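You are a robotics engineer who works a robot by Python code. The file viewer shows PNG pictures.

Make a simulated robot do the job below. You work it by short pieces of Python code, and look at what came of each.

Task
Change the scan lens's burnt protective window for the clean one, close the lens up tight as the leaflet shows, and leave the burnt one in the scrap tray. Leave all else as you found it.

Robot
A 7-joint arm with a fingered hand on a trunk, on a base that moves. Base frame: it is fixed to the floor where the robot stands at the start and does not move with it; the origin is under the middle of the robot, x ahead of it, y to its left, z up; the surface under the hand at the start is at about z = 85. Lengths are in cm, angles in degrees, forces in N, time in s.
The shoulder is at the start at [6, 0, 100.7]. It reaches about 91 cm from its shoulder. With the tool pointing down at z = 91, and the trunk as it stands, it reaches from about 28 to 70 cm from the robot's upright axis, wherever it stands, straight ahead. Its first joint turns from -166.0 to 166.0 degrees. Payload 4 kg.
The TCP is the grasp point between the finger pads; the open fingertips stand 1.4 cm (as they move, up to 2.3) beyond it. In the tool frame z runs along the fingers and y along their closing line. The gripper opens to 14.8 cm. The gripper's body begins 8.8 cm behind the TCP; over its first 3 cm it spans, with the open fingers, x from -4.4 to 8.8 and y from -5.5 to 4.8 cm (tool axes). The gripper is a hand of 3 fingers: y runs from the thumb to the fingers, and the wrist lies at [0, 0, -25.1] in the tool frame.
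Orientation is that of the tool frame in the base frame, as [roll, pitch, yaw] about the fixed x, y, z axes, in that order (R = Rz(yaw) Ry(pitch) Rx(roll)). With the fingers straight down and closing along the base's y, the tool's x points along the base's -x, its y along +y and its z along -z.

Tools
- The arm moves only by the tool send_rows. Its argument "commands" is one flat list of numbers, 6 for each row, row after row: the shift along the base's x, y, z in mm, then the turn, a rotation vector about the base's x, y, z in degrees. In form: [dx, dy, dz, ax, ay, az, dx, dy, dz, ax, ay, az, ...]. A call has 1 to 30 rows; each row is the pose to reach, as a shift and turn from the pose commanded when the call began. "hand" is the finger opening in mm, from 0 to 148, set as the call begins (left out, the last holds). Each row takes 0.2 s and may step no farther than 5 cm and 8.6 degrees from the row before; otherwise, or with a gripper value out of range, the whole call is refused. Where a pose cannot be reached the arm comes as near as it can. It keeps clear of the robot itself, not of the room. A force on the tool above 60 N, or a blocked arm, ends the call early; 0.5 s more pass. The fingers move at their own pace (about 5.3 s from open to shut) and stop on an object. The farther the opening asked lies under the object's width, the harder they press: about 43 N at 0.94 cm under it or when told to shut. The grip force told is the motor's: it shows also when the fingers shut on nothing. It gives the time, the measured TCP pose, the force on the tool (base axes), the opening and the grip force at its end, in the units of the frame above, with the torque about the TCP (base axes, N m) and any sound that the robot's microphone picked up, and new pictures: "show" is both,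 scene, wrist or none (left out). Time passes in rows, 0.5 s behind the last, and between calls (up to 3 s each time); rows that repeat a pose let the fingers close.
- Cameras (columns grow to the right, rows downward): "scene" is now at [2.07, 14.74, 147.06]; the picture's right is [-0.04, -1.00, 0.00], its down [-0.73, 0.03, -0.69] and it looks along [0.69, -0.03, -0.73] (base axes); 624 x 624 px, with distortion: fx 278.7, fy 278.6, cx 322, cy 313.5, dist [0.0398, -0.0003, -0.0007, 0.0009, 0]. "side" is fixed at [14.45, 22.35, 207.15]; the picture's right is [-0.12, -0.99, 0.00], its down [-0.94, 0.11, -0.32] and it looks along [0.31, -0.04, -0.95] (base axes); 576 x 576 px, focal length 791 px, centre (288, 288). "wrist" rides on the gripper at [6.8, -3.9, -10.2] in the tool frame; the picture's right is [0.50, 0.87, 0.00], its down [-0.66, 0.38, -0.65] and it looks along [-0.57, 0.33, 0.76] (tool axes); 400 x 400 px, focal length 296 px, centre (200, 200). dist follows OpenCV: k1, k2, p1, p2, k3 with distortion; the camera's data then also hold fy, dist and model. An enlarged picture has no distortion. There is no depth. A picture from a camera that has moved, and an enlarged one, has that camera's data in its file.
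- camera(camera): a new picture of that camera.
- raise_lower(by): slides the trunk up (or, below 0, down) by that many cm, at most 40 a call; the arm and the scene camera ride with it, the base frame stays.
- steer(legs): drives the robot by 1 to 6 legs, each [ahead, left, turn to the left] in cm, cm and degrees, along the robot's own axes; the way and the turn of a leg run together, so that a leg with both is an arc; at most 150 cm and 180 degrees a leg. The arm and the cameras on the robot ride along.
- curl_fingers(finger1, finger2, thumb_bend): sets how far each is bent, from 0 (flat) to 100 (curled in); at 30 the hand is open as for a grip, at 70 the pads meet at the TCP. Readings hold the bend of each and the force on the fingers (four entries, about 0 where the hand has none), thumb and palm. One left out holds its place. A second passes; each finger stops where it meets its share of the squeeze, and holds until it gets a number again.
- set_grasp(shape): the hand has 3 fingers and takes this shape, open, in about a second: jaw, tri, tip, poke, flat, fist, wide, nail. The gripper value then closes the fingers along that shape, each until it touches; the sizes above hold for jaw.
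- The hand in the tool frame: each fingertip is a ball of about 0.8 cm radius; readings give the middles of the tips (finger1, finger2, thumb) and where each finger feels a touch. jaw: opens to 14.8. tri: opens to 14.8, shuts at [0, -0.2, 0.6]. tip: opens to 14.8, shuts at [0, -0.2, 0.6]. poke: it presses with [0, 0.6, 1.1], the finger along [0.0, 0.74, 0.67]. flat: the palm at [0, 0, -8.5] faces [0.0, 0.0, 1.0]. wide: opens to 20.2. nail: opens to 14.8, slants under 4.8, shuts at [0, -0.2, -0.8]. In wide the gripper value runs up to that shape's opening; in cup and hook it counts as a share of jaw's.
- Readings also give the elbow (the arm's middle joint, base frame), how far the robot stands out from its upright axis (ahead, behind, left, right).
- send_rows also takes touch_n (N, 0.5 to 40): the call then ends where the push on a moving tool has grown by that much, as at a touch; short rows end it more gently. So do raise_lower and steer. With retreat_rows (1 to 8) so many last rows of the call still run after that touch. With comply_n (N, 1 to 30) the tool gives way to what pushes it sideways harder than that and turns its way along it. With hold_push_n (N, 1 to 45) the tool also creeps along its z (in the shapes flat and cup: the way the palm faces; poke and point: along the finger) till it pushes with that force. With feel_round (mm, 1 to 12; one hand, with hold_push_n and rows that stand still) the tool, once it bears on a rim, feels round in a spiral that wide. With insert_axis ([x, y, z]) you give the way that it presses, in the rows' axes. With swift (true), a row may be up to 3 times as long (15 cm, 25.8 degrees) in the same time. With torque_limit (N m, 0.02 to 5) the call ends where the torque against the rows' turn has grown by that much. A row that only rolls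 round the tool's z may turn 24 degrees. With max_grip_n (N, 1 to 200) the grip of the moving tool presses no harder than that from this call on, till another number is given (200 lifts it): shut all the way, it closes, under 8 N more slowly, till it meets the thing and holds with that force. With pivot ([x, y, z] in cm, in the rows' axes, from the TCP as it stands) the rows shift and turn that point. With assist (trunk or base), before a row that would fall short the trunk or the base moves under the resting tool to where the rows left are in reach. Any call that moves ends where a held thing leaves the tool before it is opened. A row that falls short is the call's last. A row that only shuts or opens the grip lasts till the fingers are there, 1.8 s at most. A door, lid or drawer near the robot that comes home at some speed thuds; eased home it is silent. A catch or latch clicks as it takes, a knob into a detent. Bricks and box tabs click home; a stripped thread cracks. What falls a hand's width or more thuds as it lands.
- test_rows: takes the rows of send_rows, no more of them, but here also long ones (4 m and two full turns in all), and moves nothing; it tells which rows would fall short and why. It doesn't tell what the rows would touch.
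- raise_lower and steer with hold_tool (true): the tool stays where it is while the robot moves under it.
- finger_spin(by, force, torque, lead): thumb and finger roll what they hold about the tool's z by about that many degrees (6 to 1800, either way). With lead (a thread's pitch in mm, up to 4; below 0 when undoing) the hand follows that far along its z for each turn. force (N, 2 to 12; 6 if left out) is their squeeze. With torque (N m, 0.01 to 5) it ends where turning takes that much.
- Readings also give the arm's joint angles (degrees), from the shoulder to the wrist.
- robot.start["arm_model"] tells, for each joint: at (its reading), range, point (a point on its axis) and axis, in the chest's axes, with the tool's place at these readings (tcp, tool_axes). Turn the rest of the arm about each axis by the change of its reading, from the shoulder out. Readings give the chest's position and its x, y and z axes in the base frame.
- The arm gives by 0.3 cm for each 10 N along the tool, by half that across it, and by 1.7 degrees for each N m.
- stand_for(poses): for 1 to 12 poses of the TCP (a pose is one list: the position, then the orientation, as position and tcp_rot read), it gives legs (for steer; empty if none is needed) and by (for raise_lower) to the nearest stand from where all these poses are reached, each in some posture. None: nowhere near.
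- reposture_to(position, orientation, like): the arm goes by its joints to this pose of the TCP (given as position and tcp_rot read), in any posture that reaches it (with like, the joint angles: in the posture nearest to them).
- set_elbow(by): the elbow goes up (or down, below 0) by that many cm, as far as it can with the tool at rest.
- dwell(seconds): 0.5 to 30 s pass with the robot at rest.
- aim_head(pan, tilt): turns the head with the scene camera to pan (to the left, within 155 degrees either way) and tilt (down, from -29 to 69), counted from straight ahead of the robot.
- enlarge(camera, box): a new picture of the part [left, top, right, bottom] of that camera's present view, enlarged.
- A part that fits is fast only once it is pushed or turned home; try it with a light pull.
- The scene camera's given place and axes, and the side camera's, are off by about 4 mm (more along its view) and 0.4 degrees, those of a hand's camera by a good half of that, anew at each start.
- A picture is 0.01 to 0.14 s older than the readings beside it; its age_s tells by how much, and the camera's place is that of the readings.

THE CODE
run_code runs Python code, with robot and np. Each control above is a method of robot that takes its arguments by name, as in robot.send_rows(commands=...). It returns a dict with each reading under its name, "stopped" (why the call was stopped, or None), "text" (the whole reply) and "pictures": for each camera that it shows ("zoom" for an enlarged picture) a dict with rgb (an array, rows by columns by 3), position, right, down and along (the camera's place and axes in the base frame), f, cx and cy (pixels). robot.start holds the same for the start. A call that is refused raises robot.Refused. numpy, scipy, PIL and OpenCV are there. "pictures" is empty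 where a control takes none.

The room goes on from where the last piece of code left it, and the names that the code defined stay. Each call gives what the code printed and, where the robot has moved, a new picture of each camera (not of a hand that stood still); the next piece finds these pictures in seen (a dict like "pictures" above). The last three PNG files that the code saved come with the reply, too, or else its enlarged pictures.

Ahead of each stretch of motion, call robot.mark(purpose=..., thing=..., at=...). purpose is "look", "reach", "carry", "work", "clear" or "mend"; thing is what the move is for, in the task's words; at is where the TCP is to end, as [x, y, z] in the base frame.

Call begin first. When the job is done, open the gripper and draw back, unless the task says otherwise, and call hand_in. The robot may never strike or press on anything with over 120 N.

Request:
begin()

```text
The code runs in /workdir/runs/start0.
time_s: 0.0
position: [35.46, 8.17, 113.74]
tcp_rot: [-180.0, 0.0, -180.0]
contact_force: [0.0, -0.3, 0.7]
moment: [-0.01, 0.0, -0.04]
opening: 14.79
grasp_force: 0.1
shape: jaw
bend: [30.0, 30.0, 30.0]
finger forces: [0.0, 0.1, 0.0, 0.0, 0.1, 0.0]
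fingertips: [[7.07, 4.12, 0.68], [-7.1, 4.13, 0.58], [0.01, -8.24, 0.57]]
joint angles: [-14.5, -9.1, 1.0, 98.0, 0.1, 91.0, -74.5]
elbow: [3.94, -0.5, 134.49]
trunk travel left (down, up): [-44.2, 14.8]
robot x, y, heading: [0.32, -0.02, -0.0]
stands out: [43.7, 28.5, 32.9, 26.1]
chest position: [-0.1, 0.01, 100.68]
chest axes: [[1.0, 0.0, 0.0], [0.0, 1.0, -0.0001], [0.0, 0.0001, 1.0]]
head pan, tilt: [-2.6, 46.7]
at 0 s; pictures: scene, wrist, side
```

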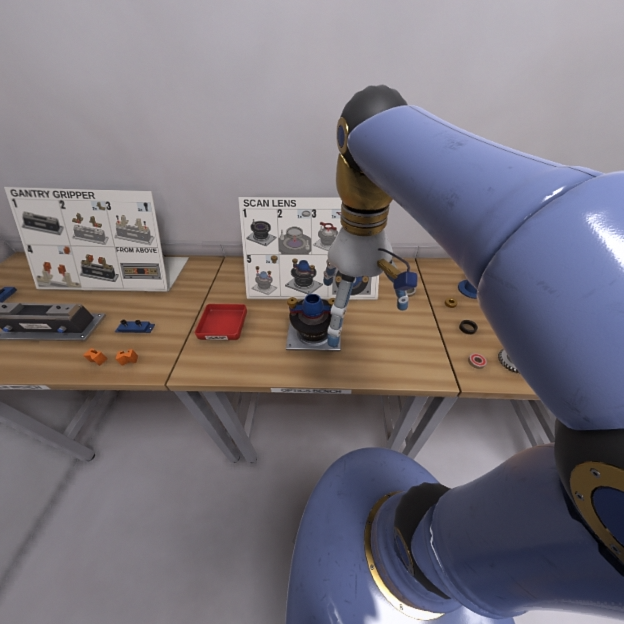

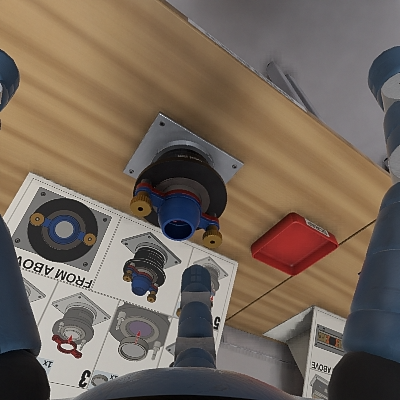

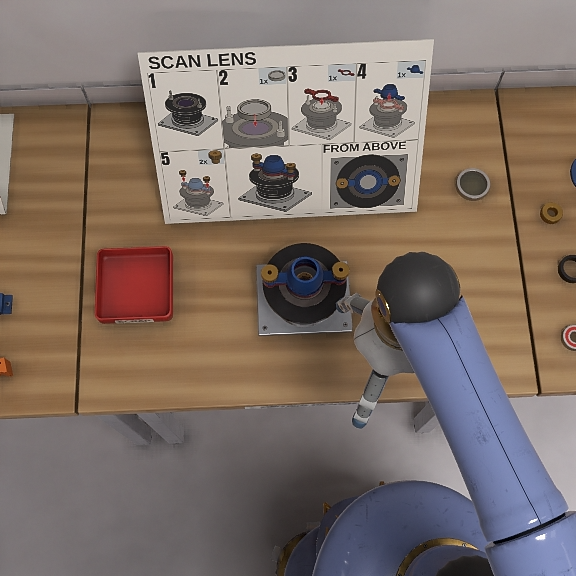

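```python
from PIL import Image
import json
def save(p,name,scale=1):
    im=Image.fromarray(np.asarray(p['rgb']).astype(np.uint8))
    if scale!=1: im=im.resize((int(im.width*scale),int(im.height*scale)),Image.LANCZOS)
    im.save(name)
def zoom(cam,box,name=None,scale=1):
    r=robot.enlarge(camera=cam,box=box); p=r['pictures']['zoom']
    if name: save(p,name,scale)
    return p
z1=zoom('side',[135,35,295,195],'a.png',1.5)
z2=zoom('side',[280,35,440,195],'b.png',1.5)
z3=zoom('side',[160,110,330,230],'c.png',1.5)
print({k:(v if k!='rgb' else v.shape) for k,v in z1.items()})
print(robot.start.keys())
print(robot.start['arm_model'])
for c,p in robot.start['pictures'].items(): print(c,{k:(v if k!='rgb' else v.shape) for k,v in p.items()})
```

```text
{'position': array([ 14.45,  22.35, 207.15]), 'right': array([-0.1165, -0.9932,  0.    ]), 'down': array([-0.9422,  0.1105, -0.3163]), 'along': array([ 0.3141, -0.0368, -0.9487]), 'f': 2848.6, 'cx': 550.8, 'cy': 910.8, 'age_s': 0.032, 'rgb': (576, 576, 3)}
dict_keys(['stopped', 'text', 'time_s', 'position', 'tcp_rot', 'contact_force', 'moment', 'opening', 'grasp_force', 'shape', 'bend', 'finger forces', 'fingertips', 'joint angles', 'elbow', 'trunk travel left (down, up)', 'robot x, y, heading', 'stands out', 'chest position', 'chest axes', 'head pan, tilt', 'pictures', 'arm_model'])
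{'at': [-14.52, -9.12, 0.95, 98.04, 0.14, 91.04, -74.5], 'range': [[-164.0, 164.0], [-84.0, 118.0], [-147.0, 147.0], [2.0, 147.0], [-164.0, 164.0], [-115.0, 115.0], [-172.0, 172.0]], 'point': [[6.0, -0.01, -16.17], [6.0, -0.01, 0.02], [4.45, -0.41, 9.99], [4.31, -0.39, 33.83], [14.21, 2.36, 37.68], [35.41, 8.23, 38.09], [35.41, 8.23, 31.09]], 'axis': [[0.0, 0.0001, -1.0], [-0.2508, 0.968, 0.0001], [-0.1534, -0.0398, 0.9874], [-0.2667, 0.9638, -0.0026], [0.9636, 0.2667, 0.0187], [-0.2667, 0.9638, -0.0002], [0.0006, 0.0, -1.0]], 'slides': [False, False, False, False, False, False, False], 'tcp': [35.42, 8.23, 13.02], 'tool_axes': [[-1.0, 0.0005, -0.0006], [0.0005, 1.0, 0.0], [0.0006, 0.0, -1.0]]}
scene {'position': array([  2.07,  14.74, 147.06]), 'right': array([-4.50e-02, -9.99e-01,  1.00e-04]), 'down': array([-0.7266,  0.0326, -0.6863]), 'along': array([ 0.6856, -0.0309, -0.7273]), 'f': 278.7, 'cx': 322.0, 'cy': 313.5, 'fy': 278.6, 'dist': array([ 0.0398, -0.0003, -0.0007,  0.0009,  0.    ]), 'model': 'radial', 'age_s': 0.049, 'rgb': (624, 624, 3)}
wrist {'position': array([ 28.49,   4.48, 123.88]), 'right': array([-4.992e-01,  8.665e-01,  6.000e-04]), 'down': array([0.655 , 0.3769, 0.655 ]), 'along': array([ 0.5673,  0.3274, -0.7557]), 'f': 296.0, 'cx': 200.0, 'cy': 200.0, 'age_s': 0.043, 'rgb': (400, 400, 3)}
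side {'position': array([ 14.45,  22.35, 207.15]), 'right': array([-0.1165, -0.9932,  0.    ]), 'down': array([-0.9422,  0.1105, -0.3163]), 'along': array([ 0.3141, -0.0368, -0.9487]), 'f': 791.3, 'cx': 288.0, 'cy': 288.0, 'age_s': 0.032, 'rgb': (576, 576, 3)}
at 0 s; pictures: a.png, b.png, c.png
```

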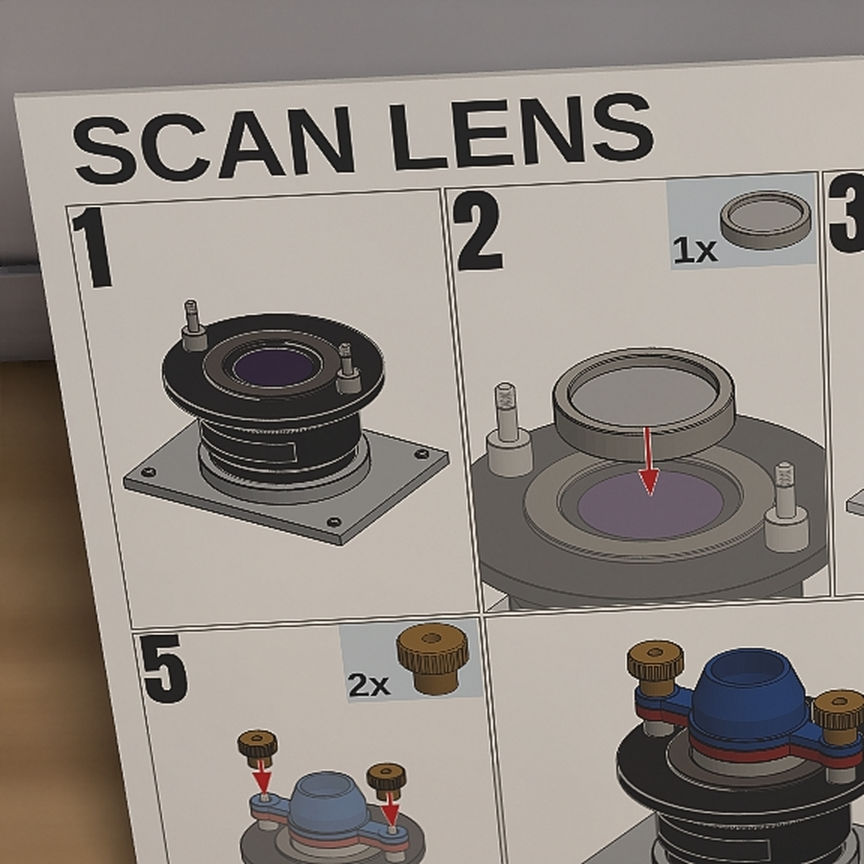

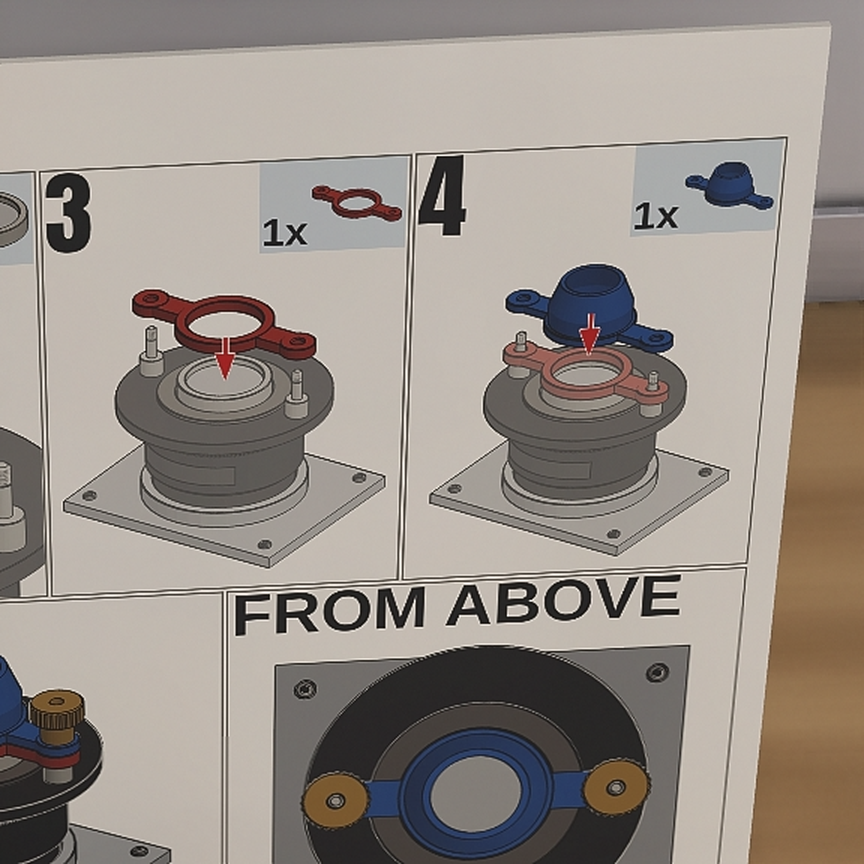

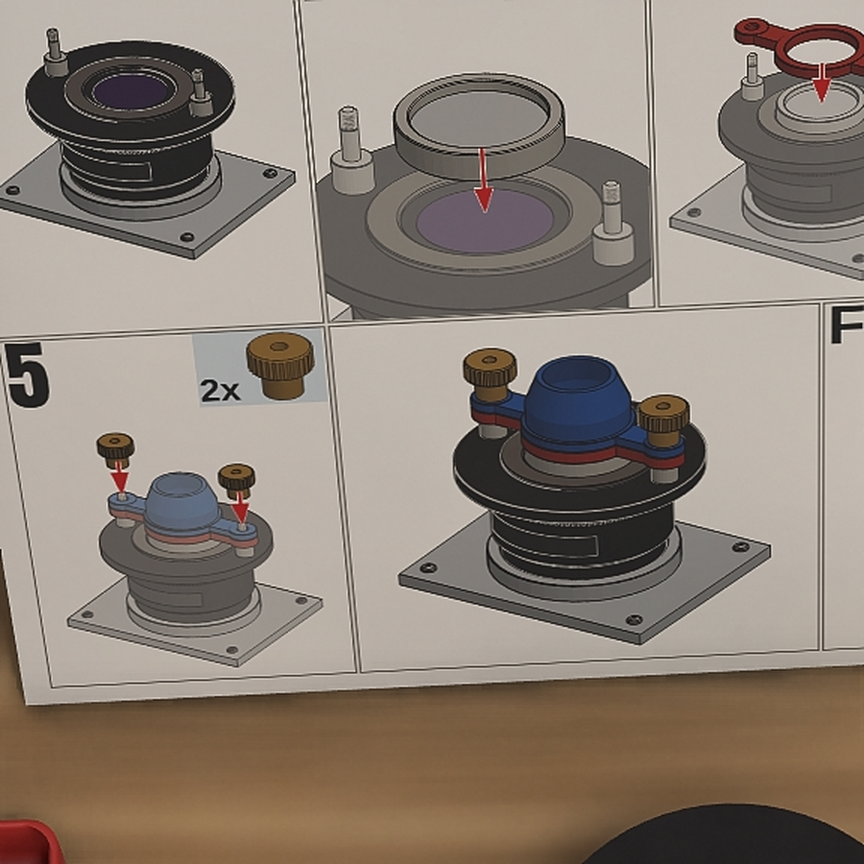

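```python
zs=zoom('side',[253,233,357,337],'a.png',1.5)
zc=zoom('scene',[277,282,347,352],'b.png',1.5)
zw=zoom('wrist',[115,125,245,255],'c.png',2)
for z in (zs,zc,zw): print({k:(v if k!='rgb' else v.shape) for k,v in z.items()})
```

```text
{'position': array([ 14.45,  22.35, 207.15]), 'right': array([-0.1165, -0.9932,  0.    ]), 'down': array([-0.9422,  0.1105, -0.3163]), 'along': array([ 0.3141, -0.0368, -0.9487]), 'f': 4382.4, 'cx': 193.8, 'cy': 304.6, 'age_s': 0.032, 'rgb': (576, 576, 3)}
{'position': array([  2.07,  14.74, 147.06]), 'right': array([-4.50e-02, -9.99e-01,  1.00e-04]), 'down': array([-0.7266,  0.0326, -0.6863]), 'along': array([ 0.6856, -0.0309, -0.7273]), 'f': 2483.7, 'cx': 400.9, 'cy': 280.6, 'age_s': 0.049, 'rgb': (624, 624, 3)}
{'position': array([ 28.49,   4.48, 123.88]), 'right': array([-4.992e-01,  8.665e-01,  6.000e-04]), 'down': array([0.655 , 0.3769, 0.655 ]), 'along': array([ 0.5673,  0.3274, -0.7557]), 'f': 910.7, 'cx': 261.5, 'cy': 230.8, 'age_s': 0.043, 'rgb': (400, 400, 3)}
at 0 s; pictures: a.png, b.png, c.png
```

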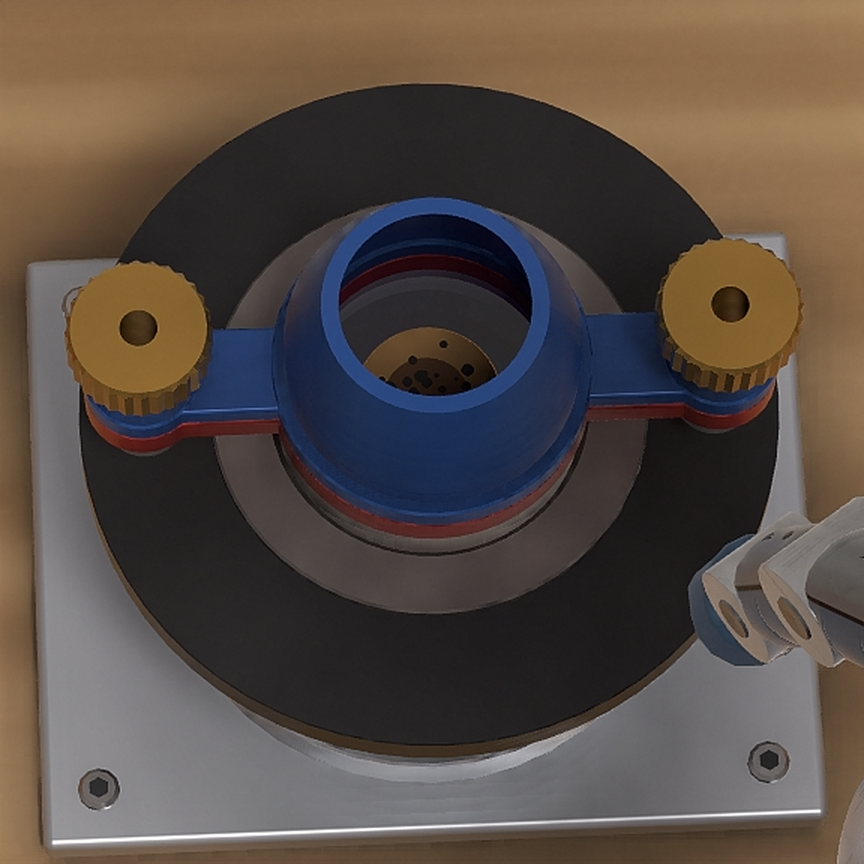

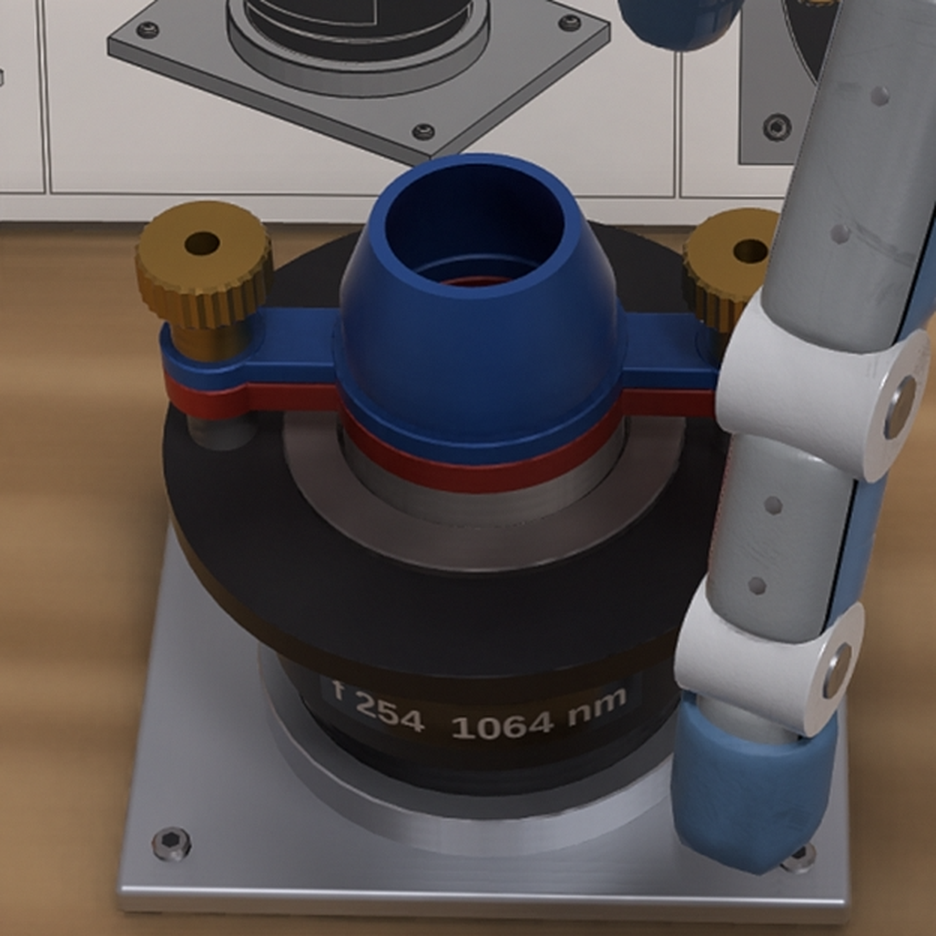

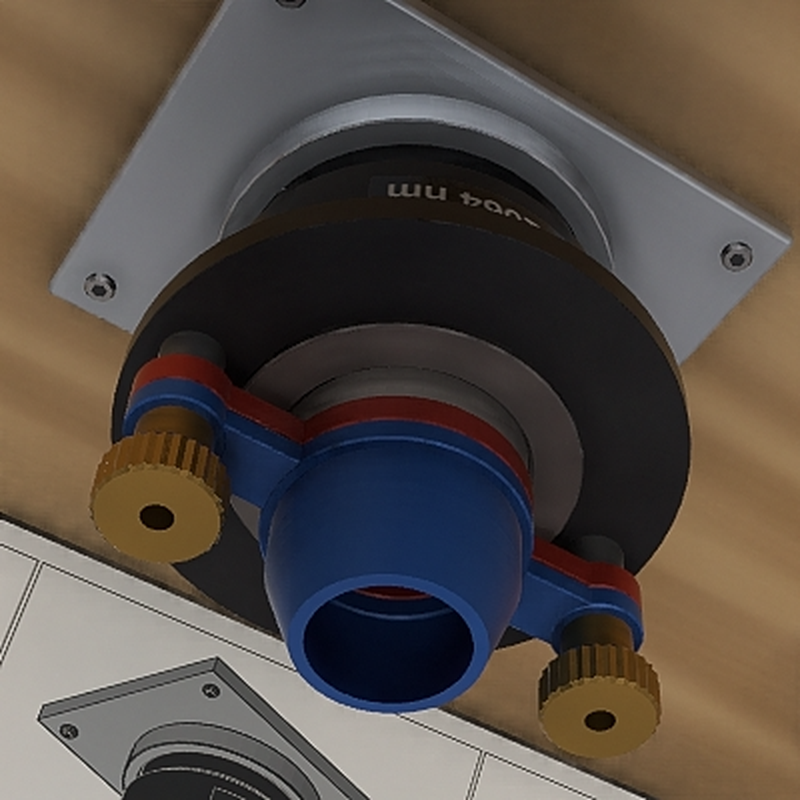

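```python
zs2=zoom('side',[425,136,521,232],'a.png',1.5)
zs3=zoom('side',[85,235,185,335],'b.png',1.5)
zc2=zoom('scene',[170,180,480,420],'c.png',1.5)
```

```text
at 0 s; pictures: a.png, b.png, c.png
```

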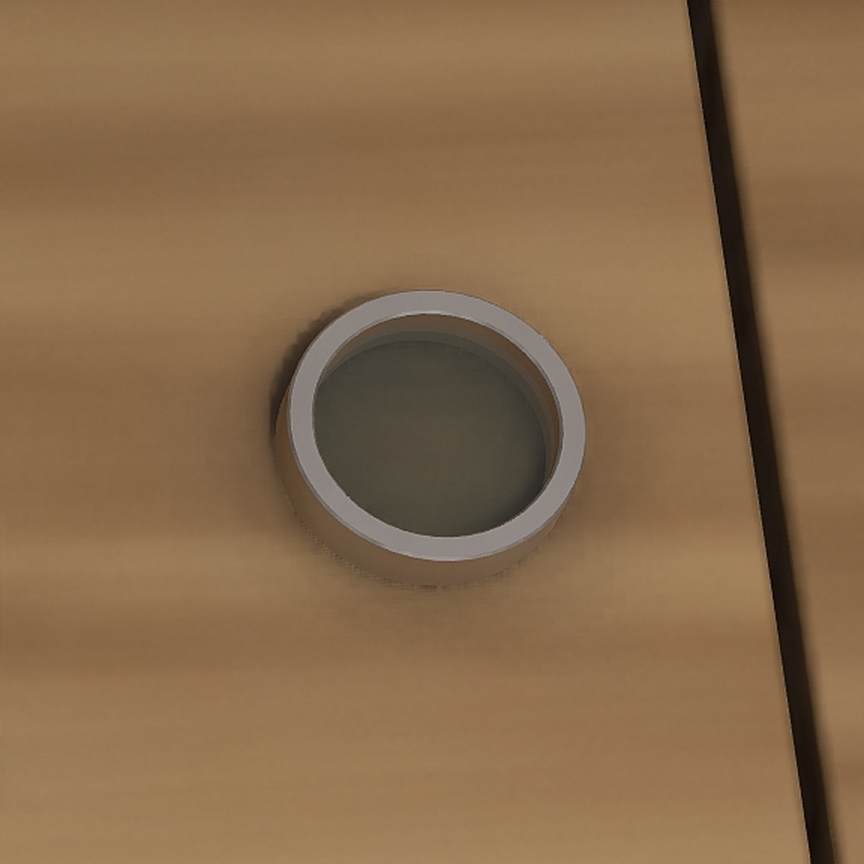

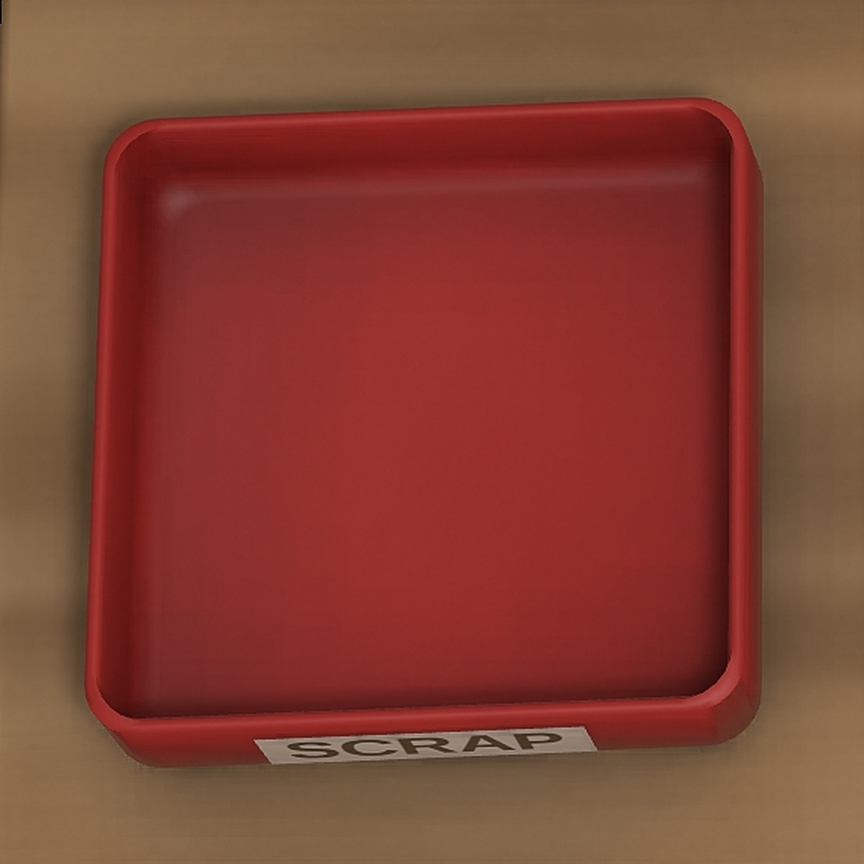

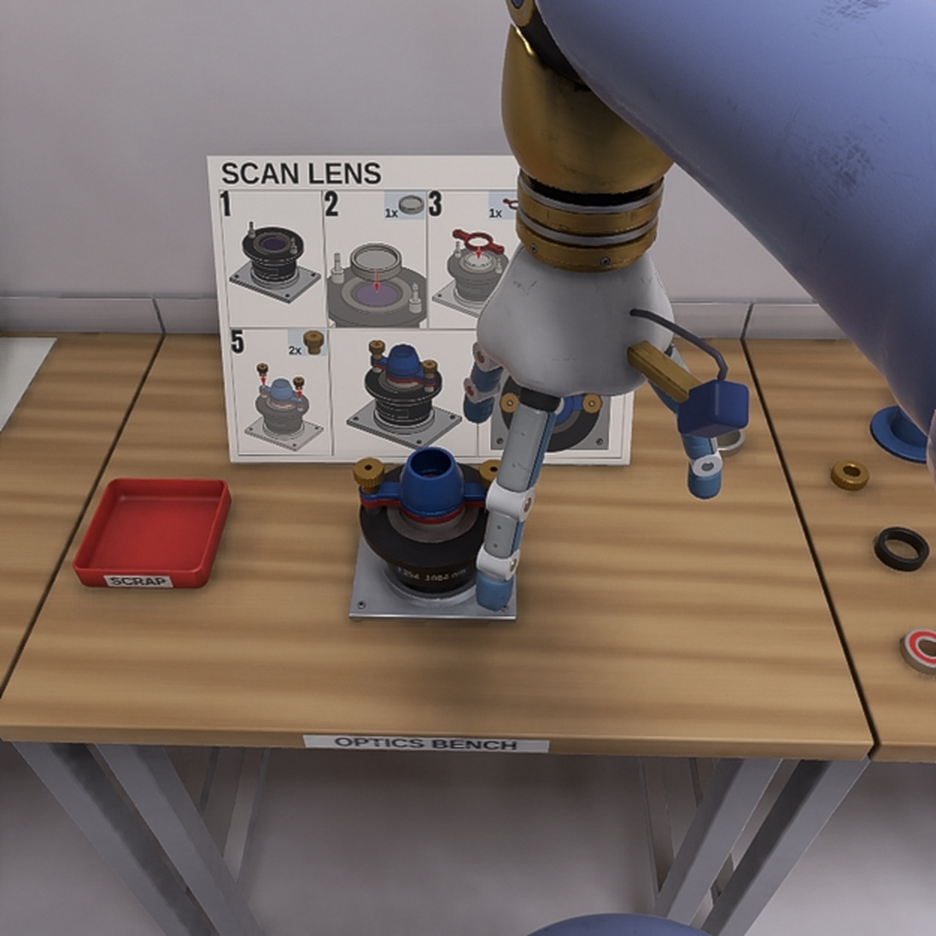

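```python
from scipy.spatial.transform import Rotation as Rot
from scipy.optimize import least_squares
import cv2
def ray(p,u,v,s=1):
    d=np.array(p['along'])+np.array(p['right'])*(u/s-p['cx'])/p['f']+np.array(p['down'])*(v/s-p['cy'])/p.get('fy',p['f'])
    return np.array(p['position'],float),d/np.linalg.norm(d)
def proj(p,X,s=1):
    d=np.asarray(X,float)-p['position']; z=d@p['along']
    return np.stack([(p['cx']+p['f']*(d@p['right'])/z)*s,(p['cy']+p['f']*(d@p['down'])/z)*s],-1)
def tri(rs):
    A=np.zeros((3,3));b=np.zeros(3)
    for o,d in rs:
        M=np.eye(3)-np.outer(d,d);A+=M;b+=M@o
    X=np.linalg.solve(A,b)
    return X,[np.round((np.eye(3)-np.outer(d,d))@(o-X),2) for o,d in rs]
def onz(p,u,v,z,s=1):
    o,d=ray(p,u,v,s);return o+d*(z-o[2])/d[2]
np.set_printoptions(precision=2,suppress=True)
obs0={'nutL':[(138.5,327.5),(202,243),(600,720)],'nutR':[(729.5,304),(750,251),(156,516)],'noz':[(436,304),(475,226),(388,644)],'sFL':[(99,789),(171,841),(737,257)],'sFR':[(769,761),(797,853),(99,288)],'cFL':[(49,843),(119,888),(791,240)],'cFR':[(823,812),(849,902),(51,290)]}
for k,(a,b,c) in obs0.items():
    rs=[ray(zs,*a,1.5),ray(zc,*b,1.5),ray(zw,*c,2)]
    print(k,*tri(rs)); print('   side+wrist',tri([rs[0],rs[2]])[0],'scene+wrist',tri(rs[1:])[0],'side+scene',tri(rs[:2])[0])
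print('clean',onz(zs2,437,425,86,1.5),np.linalg.norm(onz(zs2,289,420,86,1.5)-onz(zs2,586,430,86,1.5)))
print('tray',[onz(zs3,*q,87.5,1.5) for q in [(105,125),(745,97),(748,700),(85,730)]])
```

```text
nutL [53.04 20.33 98.4 ] [array([0.1 , 0.18, 0.03]), array([-0.06, -0.35, -0.1 ]), array([-0.04,  0.17,  0.07])]
   side+wrist [53.13 20.53 98.37] scene+wrist [52.02 19.88 99.34] side+scene [53.39 20.26 97.84]
nutR [52.29  9.99 98.39] [array([0.08, 0.15, 0.01]), array([-0.06, -0.31, -0.03]), array([-0.02,  0.16,  0.02])]
   side+wrist [52.39 10.16 98.31] scene+wrist [50.95  9.84 99.72] side+scene [52.49  9.88 98.08]
noz [52.67 15.15 98.95] [array([0.1 , 0.15, 0.02]), array([-0.07, -0.32, -0.07]), array([-0.03,  0.17,  0.05])]
   side+wrist [52.75 15.33 98.92] scene+wrist [ 51.51  14.84 100.04] side+scene [52.97 15.05 98.49]
sFL [48.19 21.82 86.28] [array([0.07, 0.25, 0.02]), array([-0.06, -0.41, -0.09]), array([-0.01,  0.17,  0.07])]
   side+wrist [48.29 22.07 86.17] scene+wrist [47.46 21.38 87.36] side+scene [48.56 21.77 85.51]
sFR [45.84  8.97 94.1 ] [array([-0.56,  1.15, -0.28]), array([-2.85,  0.34, -2.15]), array([ 3.42, -1.49,  2.43])]
   side+wrist [ 44.2    8.89 101.53] scene+wrist [50.87  8.42 87.9 ] side+scene [47.45  8.99 85.89]
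cFL [47.33 22.88 85.9 ] [array([0.09, 0.25, 0.03]), array([-0.05, -0.42, -0.09]), array([-0.04,  0.17,  0.06])]
   side+wrist [47.43 23.14 85.75] scene+wrist [46.6  22.41 87.  ] side+scene [47.72 22.84 85.08]
cFR [43.9   8.25 96.43] [array([-0.3 ,  1.32, -0.23]), array([-3.46,  0.42, -2.54]), array([ 3.76, -1.74,  2.77])]
   side+wrist [ 42.43   8.25 104.36] scene+wrist [44.61  7.58 95.8 ] side+scene [46.4   8.04 85.59]
clean [ 69.43 -15.64  86.  ] 5.560354206304568
tray [array([64.2 , 47.65, 87.5 ]), array([63.37, 35.69, 87.5 ]), array([51.58, 36.47, 87.5 ]), array([52.42, 48.5 , 87.5 ])]
at 0 s; pictures: none, as the robot has not moved
```

```python
def Rtool(d): return Rot.from_euler('z',d,degrees=True)*Rot.from_euler('xyz',[180,0,180],degrees=True)
def eul(d): return [float(x) for x in Rtool(d).as_euler('xyz',degrees=True)]
P=[[69.4,-15.6,87.2]+eul(26),[69.4,-15.6,93]+eul(26),[58,42,88]+eul(26),[58,42,97]+eul(26),[53,20.5,99]+eul(56),[53,20.5,105]+eul(56),[52.3,10.1,99]+eul(-4),[45,0,87]+eul(26)]
print(robot.stand_for(poses=P)['text'])
p0=np.array(robot.start['position'])
for q in P:
    r=robot.test_rows(commands=[float(x) for x in (np.array(q[:3])-p0)*10]+[0,0,26]);print(q[:3],r['text'])
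print('table front',onz(zc2,100,742,85,1.5),onz(zc2,800,742,85,1.5),'leaflet',onz(zc2,231,463,85,1.5),onz(zc2,629,465,85,1.5))
f1=zoom('scene',[315,230,425,350],'a.png',1.5)
f2=zoom('side',[320,140,420,220],'b.png',1.5)
f3=zoom('side',[286,60,382,156],'c.png',1.5)
```

```text
legs: [[30.0, 15.0, 0.0]]
by: -10.0
[69.4, -15.6, 87.2] every row is in reach
fingertips at the last pose, as now bent (base frame): [[61.2, -15.0, 86.5], [73.9, -8.7, 86.5], [73.0, -22.9, 86.5]]
[69.4, -15.6, 93] would fall short: row 1 (row 1: the arm is stretched; short by 1.6 cm and 1.0 degrees; the last pose is in reach with the trunk moved by 5.0 cm; with assist the robot looks for a place from which the rows are in reach)
fingertips at the last pose, as now bent (base frame): [[61.2, -15.0, 92.3], [73.9, -8.7, 92.3], [73.0, -22.9, 92.3]]
[58, 42, 88] would fall short: row 1 (row 1: the arm is stretched; short by 2.2 cm and 1.0 degrees; no clear posture reaches the last pose from here; it does with the base 10.0 cm ahead and 0.0 to the left; it does with the tool turned by [7.0, -13.0, 0.0] degrees about the base axes; with assist the robot looks for a place from which the rows are in reach)
fingertips at the last pose, as now bent (base frame): [[49.8, 42.6, 87.3], [62.5, 48.9, 87.3], [61.6, 34.7, 87.3]]
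[58, 42, 97] would fall short: row 1 (row 1: the arm is stretched; short by 5.4 cm and 3.0 degrees; no clear posture reaches the last pose from here; it does with the base 7.1 cm ahead and 7.1 to the left; it does with the tool turned by [28.0, -10.0, 0.0] degrees about the base axes; with assist the robot looks for a place from which the rows are in reach)
fingertips at the last pose, as now bent (base frame): [[49.8, 42.6, 96.3], [62.5, 48.9, 96.3], [61.6, 34.7, 96.3]]
[53, 20.5, 99] every row is in reach
fingertips at the last pose, as now bent (base frame): [[44.8, 21.1, 98.3], [57.5, 27.4, 98.3], [56.6, 13.2, 98.3]]
[53, 20.5, 105] every row is in reach
fingertips at the last pose, as now bent (base frame): [[44.8, 21.1, 104.3], [57.5, 27.4, 104.3], [56.6, 13.2, 104.3]]
[52.3, 10.1, 99] every row is in reach
fingertips at the last pose, as now bent (base frame): [[44.1, 10.7, 98.3], [56.8, 17.0, 98.3], [55.9, 2.8, 98.3]]
[45, 0, 87] every row is in reach
fingertips at the last pose, as now bent (base frame): [[36.8, 0.6, 86.3], [49.5, 6.9, 86.3], [48.6, -7.3, 86.3]]
table front [36.28 41.83 85.  ] [ 33.77 -13.8   85.  ] leaflet [68.16 35.89 85.  ] [65.97 -5.98 85.  ]
at 0 s; pictures: scene, wrist, side, a.png, b.png, c.png
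```

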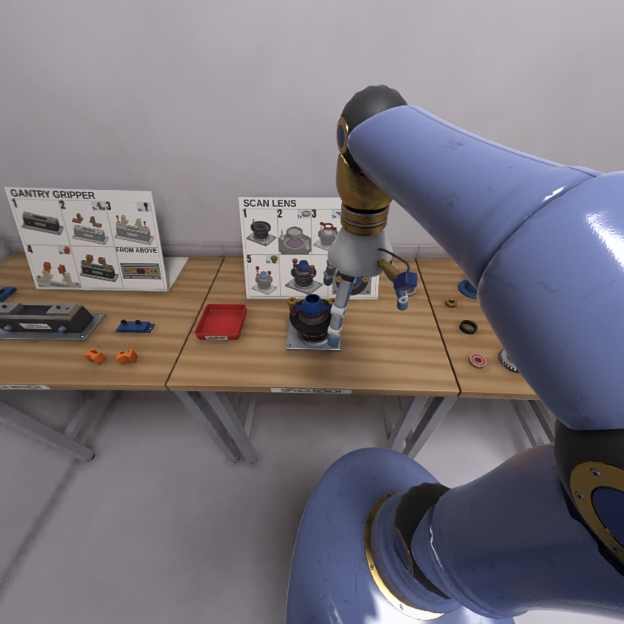

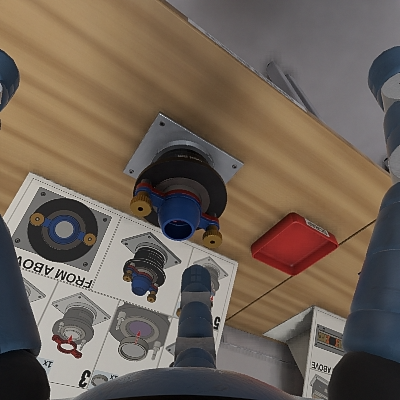

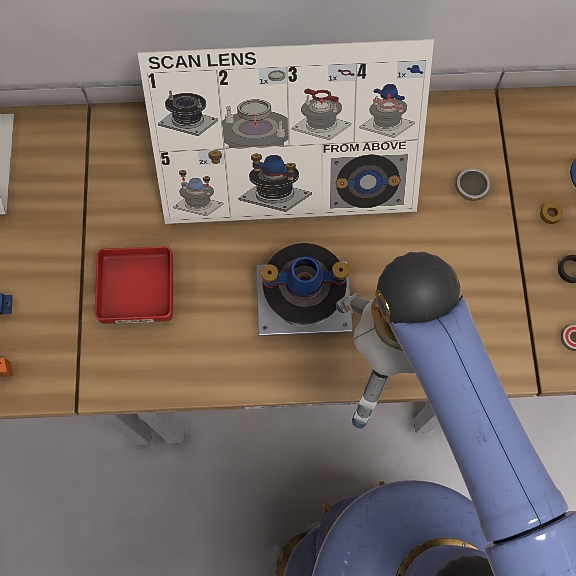

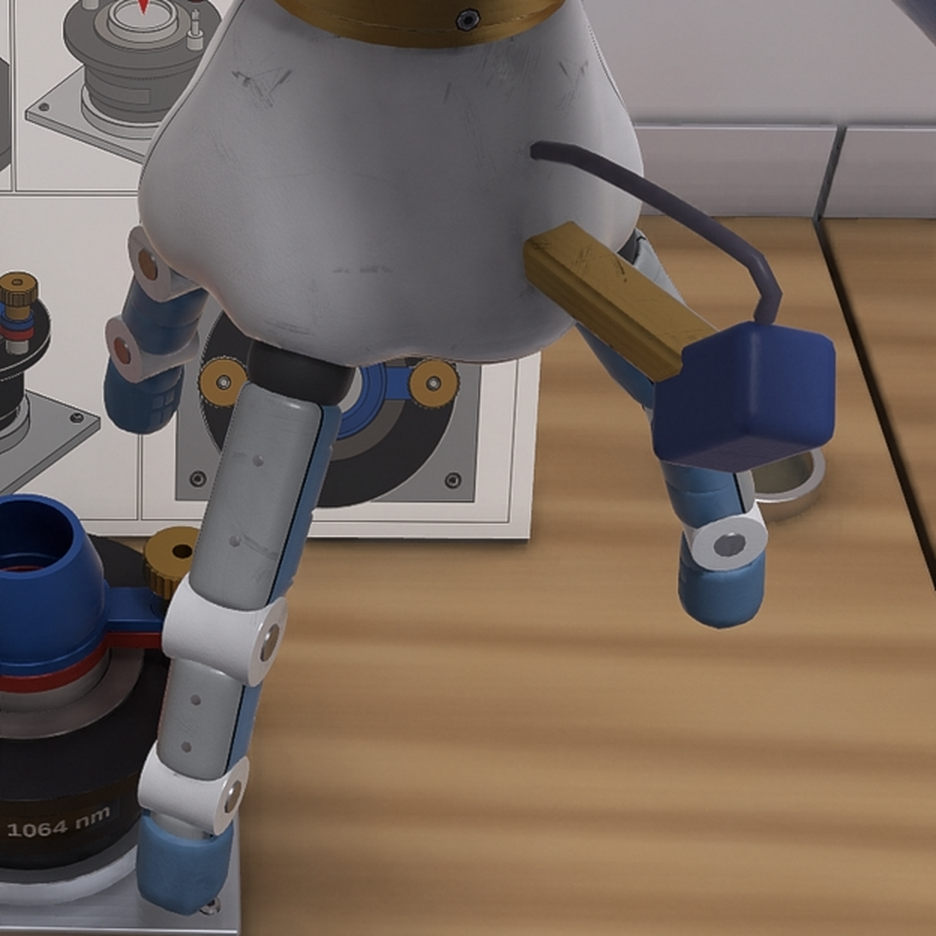

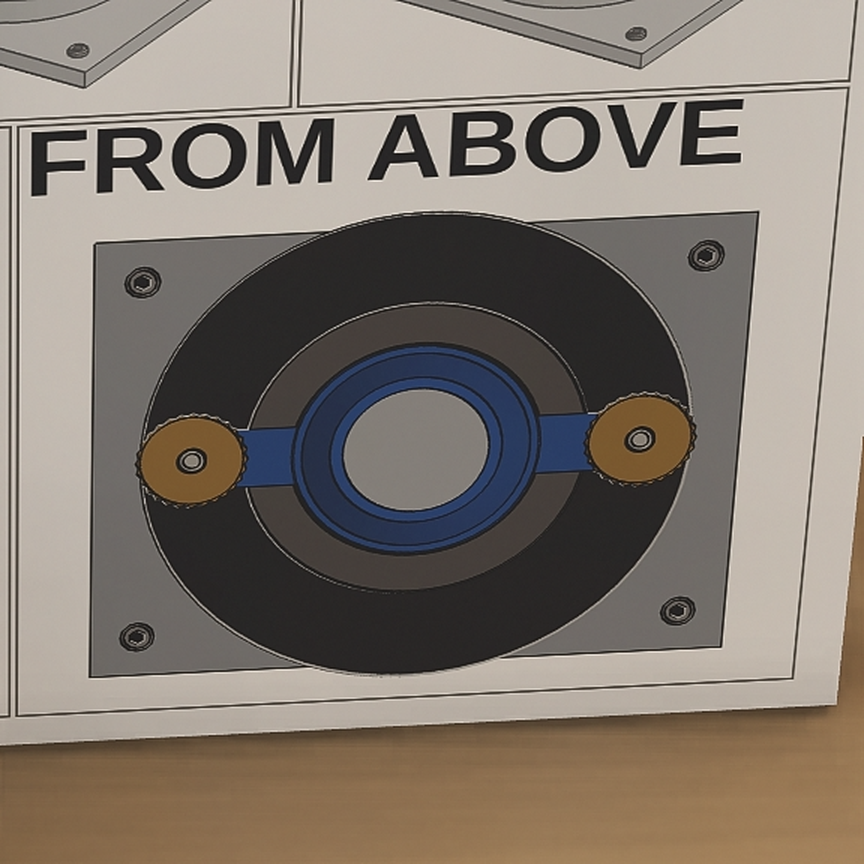

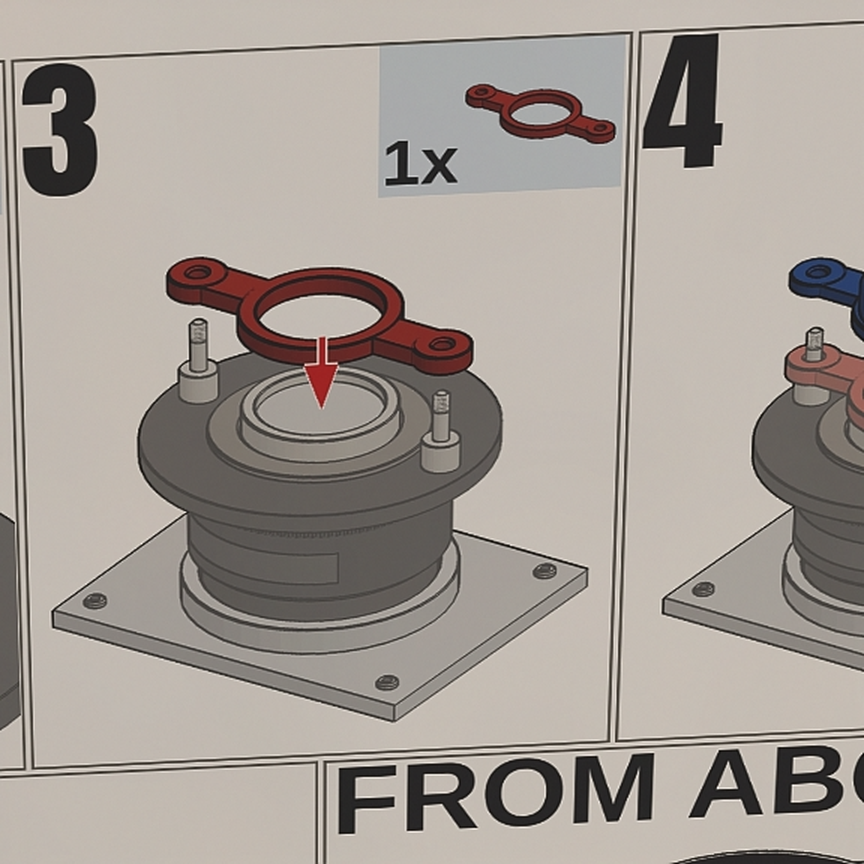

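```python
LOG=[]
def rep(r,full=False):
    global last
    last=r;LOG.append({k:v for k,v in r.items() if k!='pictures'})
    if full: print(r['text']);return r
    print('t',r['time_s'],'stop',r['stopped'],'pos',r['position'],'rot',r['tcp_rot'],'F',r['contact_force'],'M',r['moment'],'open',r['opening'],'gf',r['grasp_force'],'\n   ff',r['finger forces'],'tips',r['fingertips'])
    known={'stopped','text','time_s','position','tcp_rot','contact_force','moment','opening','grasp_force','shape','bend','finger forces','fingertips','joint angles','elbow','trunk travel left (down, up)','robot x, y, heading','stands out','chest position','chest axes','head pan, tilt','pictures'}
    ex={k:v for k,v in r.items() if k not in known}
    if ex: print('   ',ex)
    return r
robot.mark(purpose='reach',thing='right thumb nut of the scan lens',at=[52.4,10.1,99.0])
r=rep(robot.steer(legs=[[10,3,0]]),True)
r=rep(robot.set_grasp(shape='tip'))
```

```text
time_s: 1.5
position: [45.41, 11.23, 113.69]
tcp_rot: [-180.0, 0.0, -180.0]
contact_force: [0.0, 0.4, -0.1]
moment: [0.0, 0.0, 0.0]
opening: 14.79
grasp_force: 0.2
shape: jaw
bend: [30.0, 30.0, 30.0]
finger forces: [0.0, 0.1, 0.1, 0.0, 0.0, 0.1]
fingertips: [[7.07, 4.12, 0.68], [-7.1, 4.13, 0.58], [0.01, -8.24, 0.57]]
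joint angles: [-14.5, -9.1, 1.0, 98.0, 0.1, 91.0, -74.5]
elbow: [14.63, 2.6, 134.36]
trunk travel left (down, up): [-44.2, 14.8]
robot x, y, heading: [10.15, 2.88, 0.2]
stands out: [43.7, 33.2, 32.9, 29.4]
chest position: [10.01, 2.95, 100.63]
chest axes: [[1.0, 0.0, -0.0003], [0.0, 1.0, -0.0002], [0.0003, 0.0002, 1.0]]
head pan, tilt: [-2.6, 46.7]
t 2.4 stop None pos [45.34, 11.23, 113.66] rot [-180.0, 0.0, -180.0] F [-0.6, 0.3, 0.4] M [0.01, -0.01, 0.01] open 14.79 gf 0.1 
   ff [0.0, 0.0, 0.0, 0.0, 0.0, 0.0] tips [[7.07, 4.12, 0.68], [-7.1, 4.13, 0.58], [0.01, -8.24, 0.57]]
at 2 s; pictures: scene, wrist, side
```

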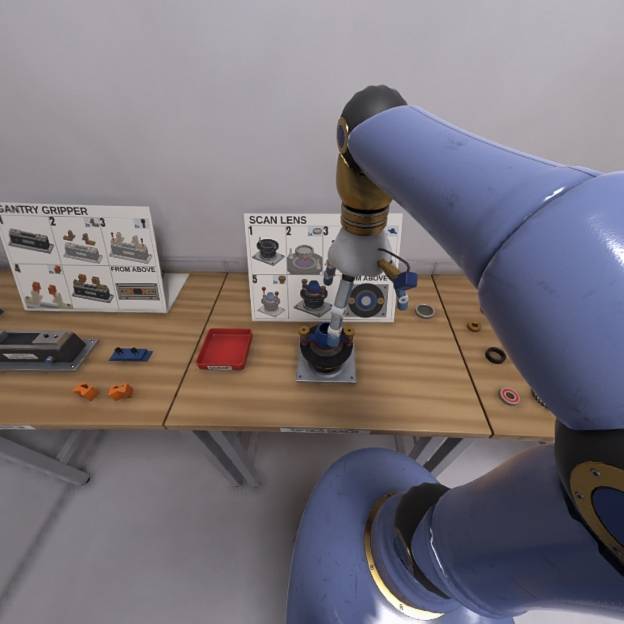

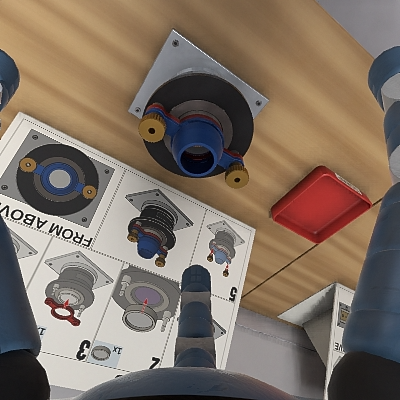

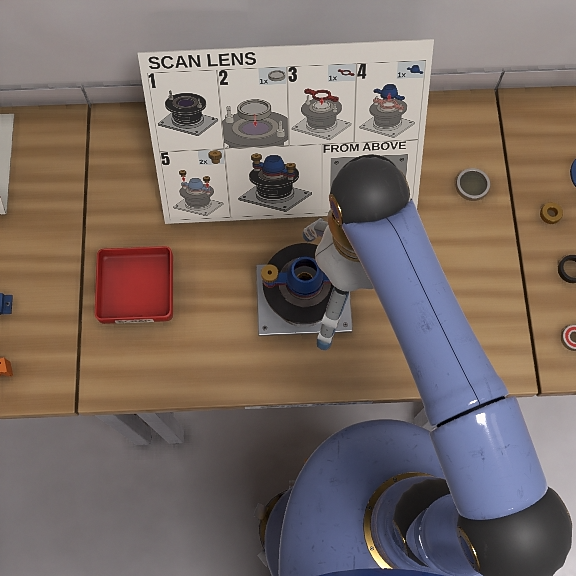

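```python
def cp(p): return {k:(np.round(v,4).tolist() if k!='rgb' else v.shape) for k,v in p.items() if k!='model'}
zc1=zoom('scene',[290,314,364,388],'a.png',1.5)
zw1=zoom('wrist',[115,25,285,195],'b.png',2.5)
zk1=zoom('scene',[400,286,450,336],'c.png',1.5)
print(cp(zc1));print(cp(zw1));print(cp(seen['wrist']))
for q in P:
    r=robot.test_rows(commands=[float(x) for x in (np.array(q[:3])-last['position'])*10]+[0,0,26]);print(q[:3],r['text'].split('\n')[0])
```

```text
{'position': [11.98, 17.72, 147.06], 'right': [-0.0449, -0.999, 0.0001], 'down': [-0.7266, 0.0326, -0.6863], 'along': [0.6856, -0.0309, -0.7273], 'f': 2353.7, 'cx': 269.9, 'cy': -4.1, 'age_s': 0.023, 'rgb': (624, 624, 3)}
{'position': [38.6, 7.43, 123.83], 'right': [-0.5004, 0.8658, -0.0007], 'down': [0.6547, 0.379, 0.6541], 'along': [0.5665, 0.3268, -0.7565], 'f': 696.4, 'cx': 200.0, 'cy': 411.8, 'age_s': 0.05, 'rgb': (400, 400, 3)}
{'position': [38.6, 7.43, 123.83], 'right': [-0.5004, 0.8658, -0.0007], 'down': [0.6547, 0.379, 0.6541], 'along': [0.5665, 0.3268, -0.7565], 'f': 296.0, 'cx': 200.0, 'cy': 200.0, 'age_s': 0.05, 'rgb': (400, 400, 3)}
[69.4, -15.6, 87.2] every row is in reach
[69.4, -15.6, 93] every row is in reach
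[58, 42, 88] every row is in reach
[58, 42, 97] every row is in reach
[53, 20.5, 99] every row is in reach
[53, 20.5, 105] every row is in reach
[52.3, 10.1, 99] every row is in reach
[45, 0, 87] every row is in reach
at 2 s; pictures: scene, wrist, side, a.png, b.png, c.png
```

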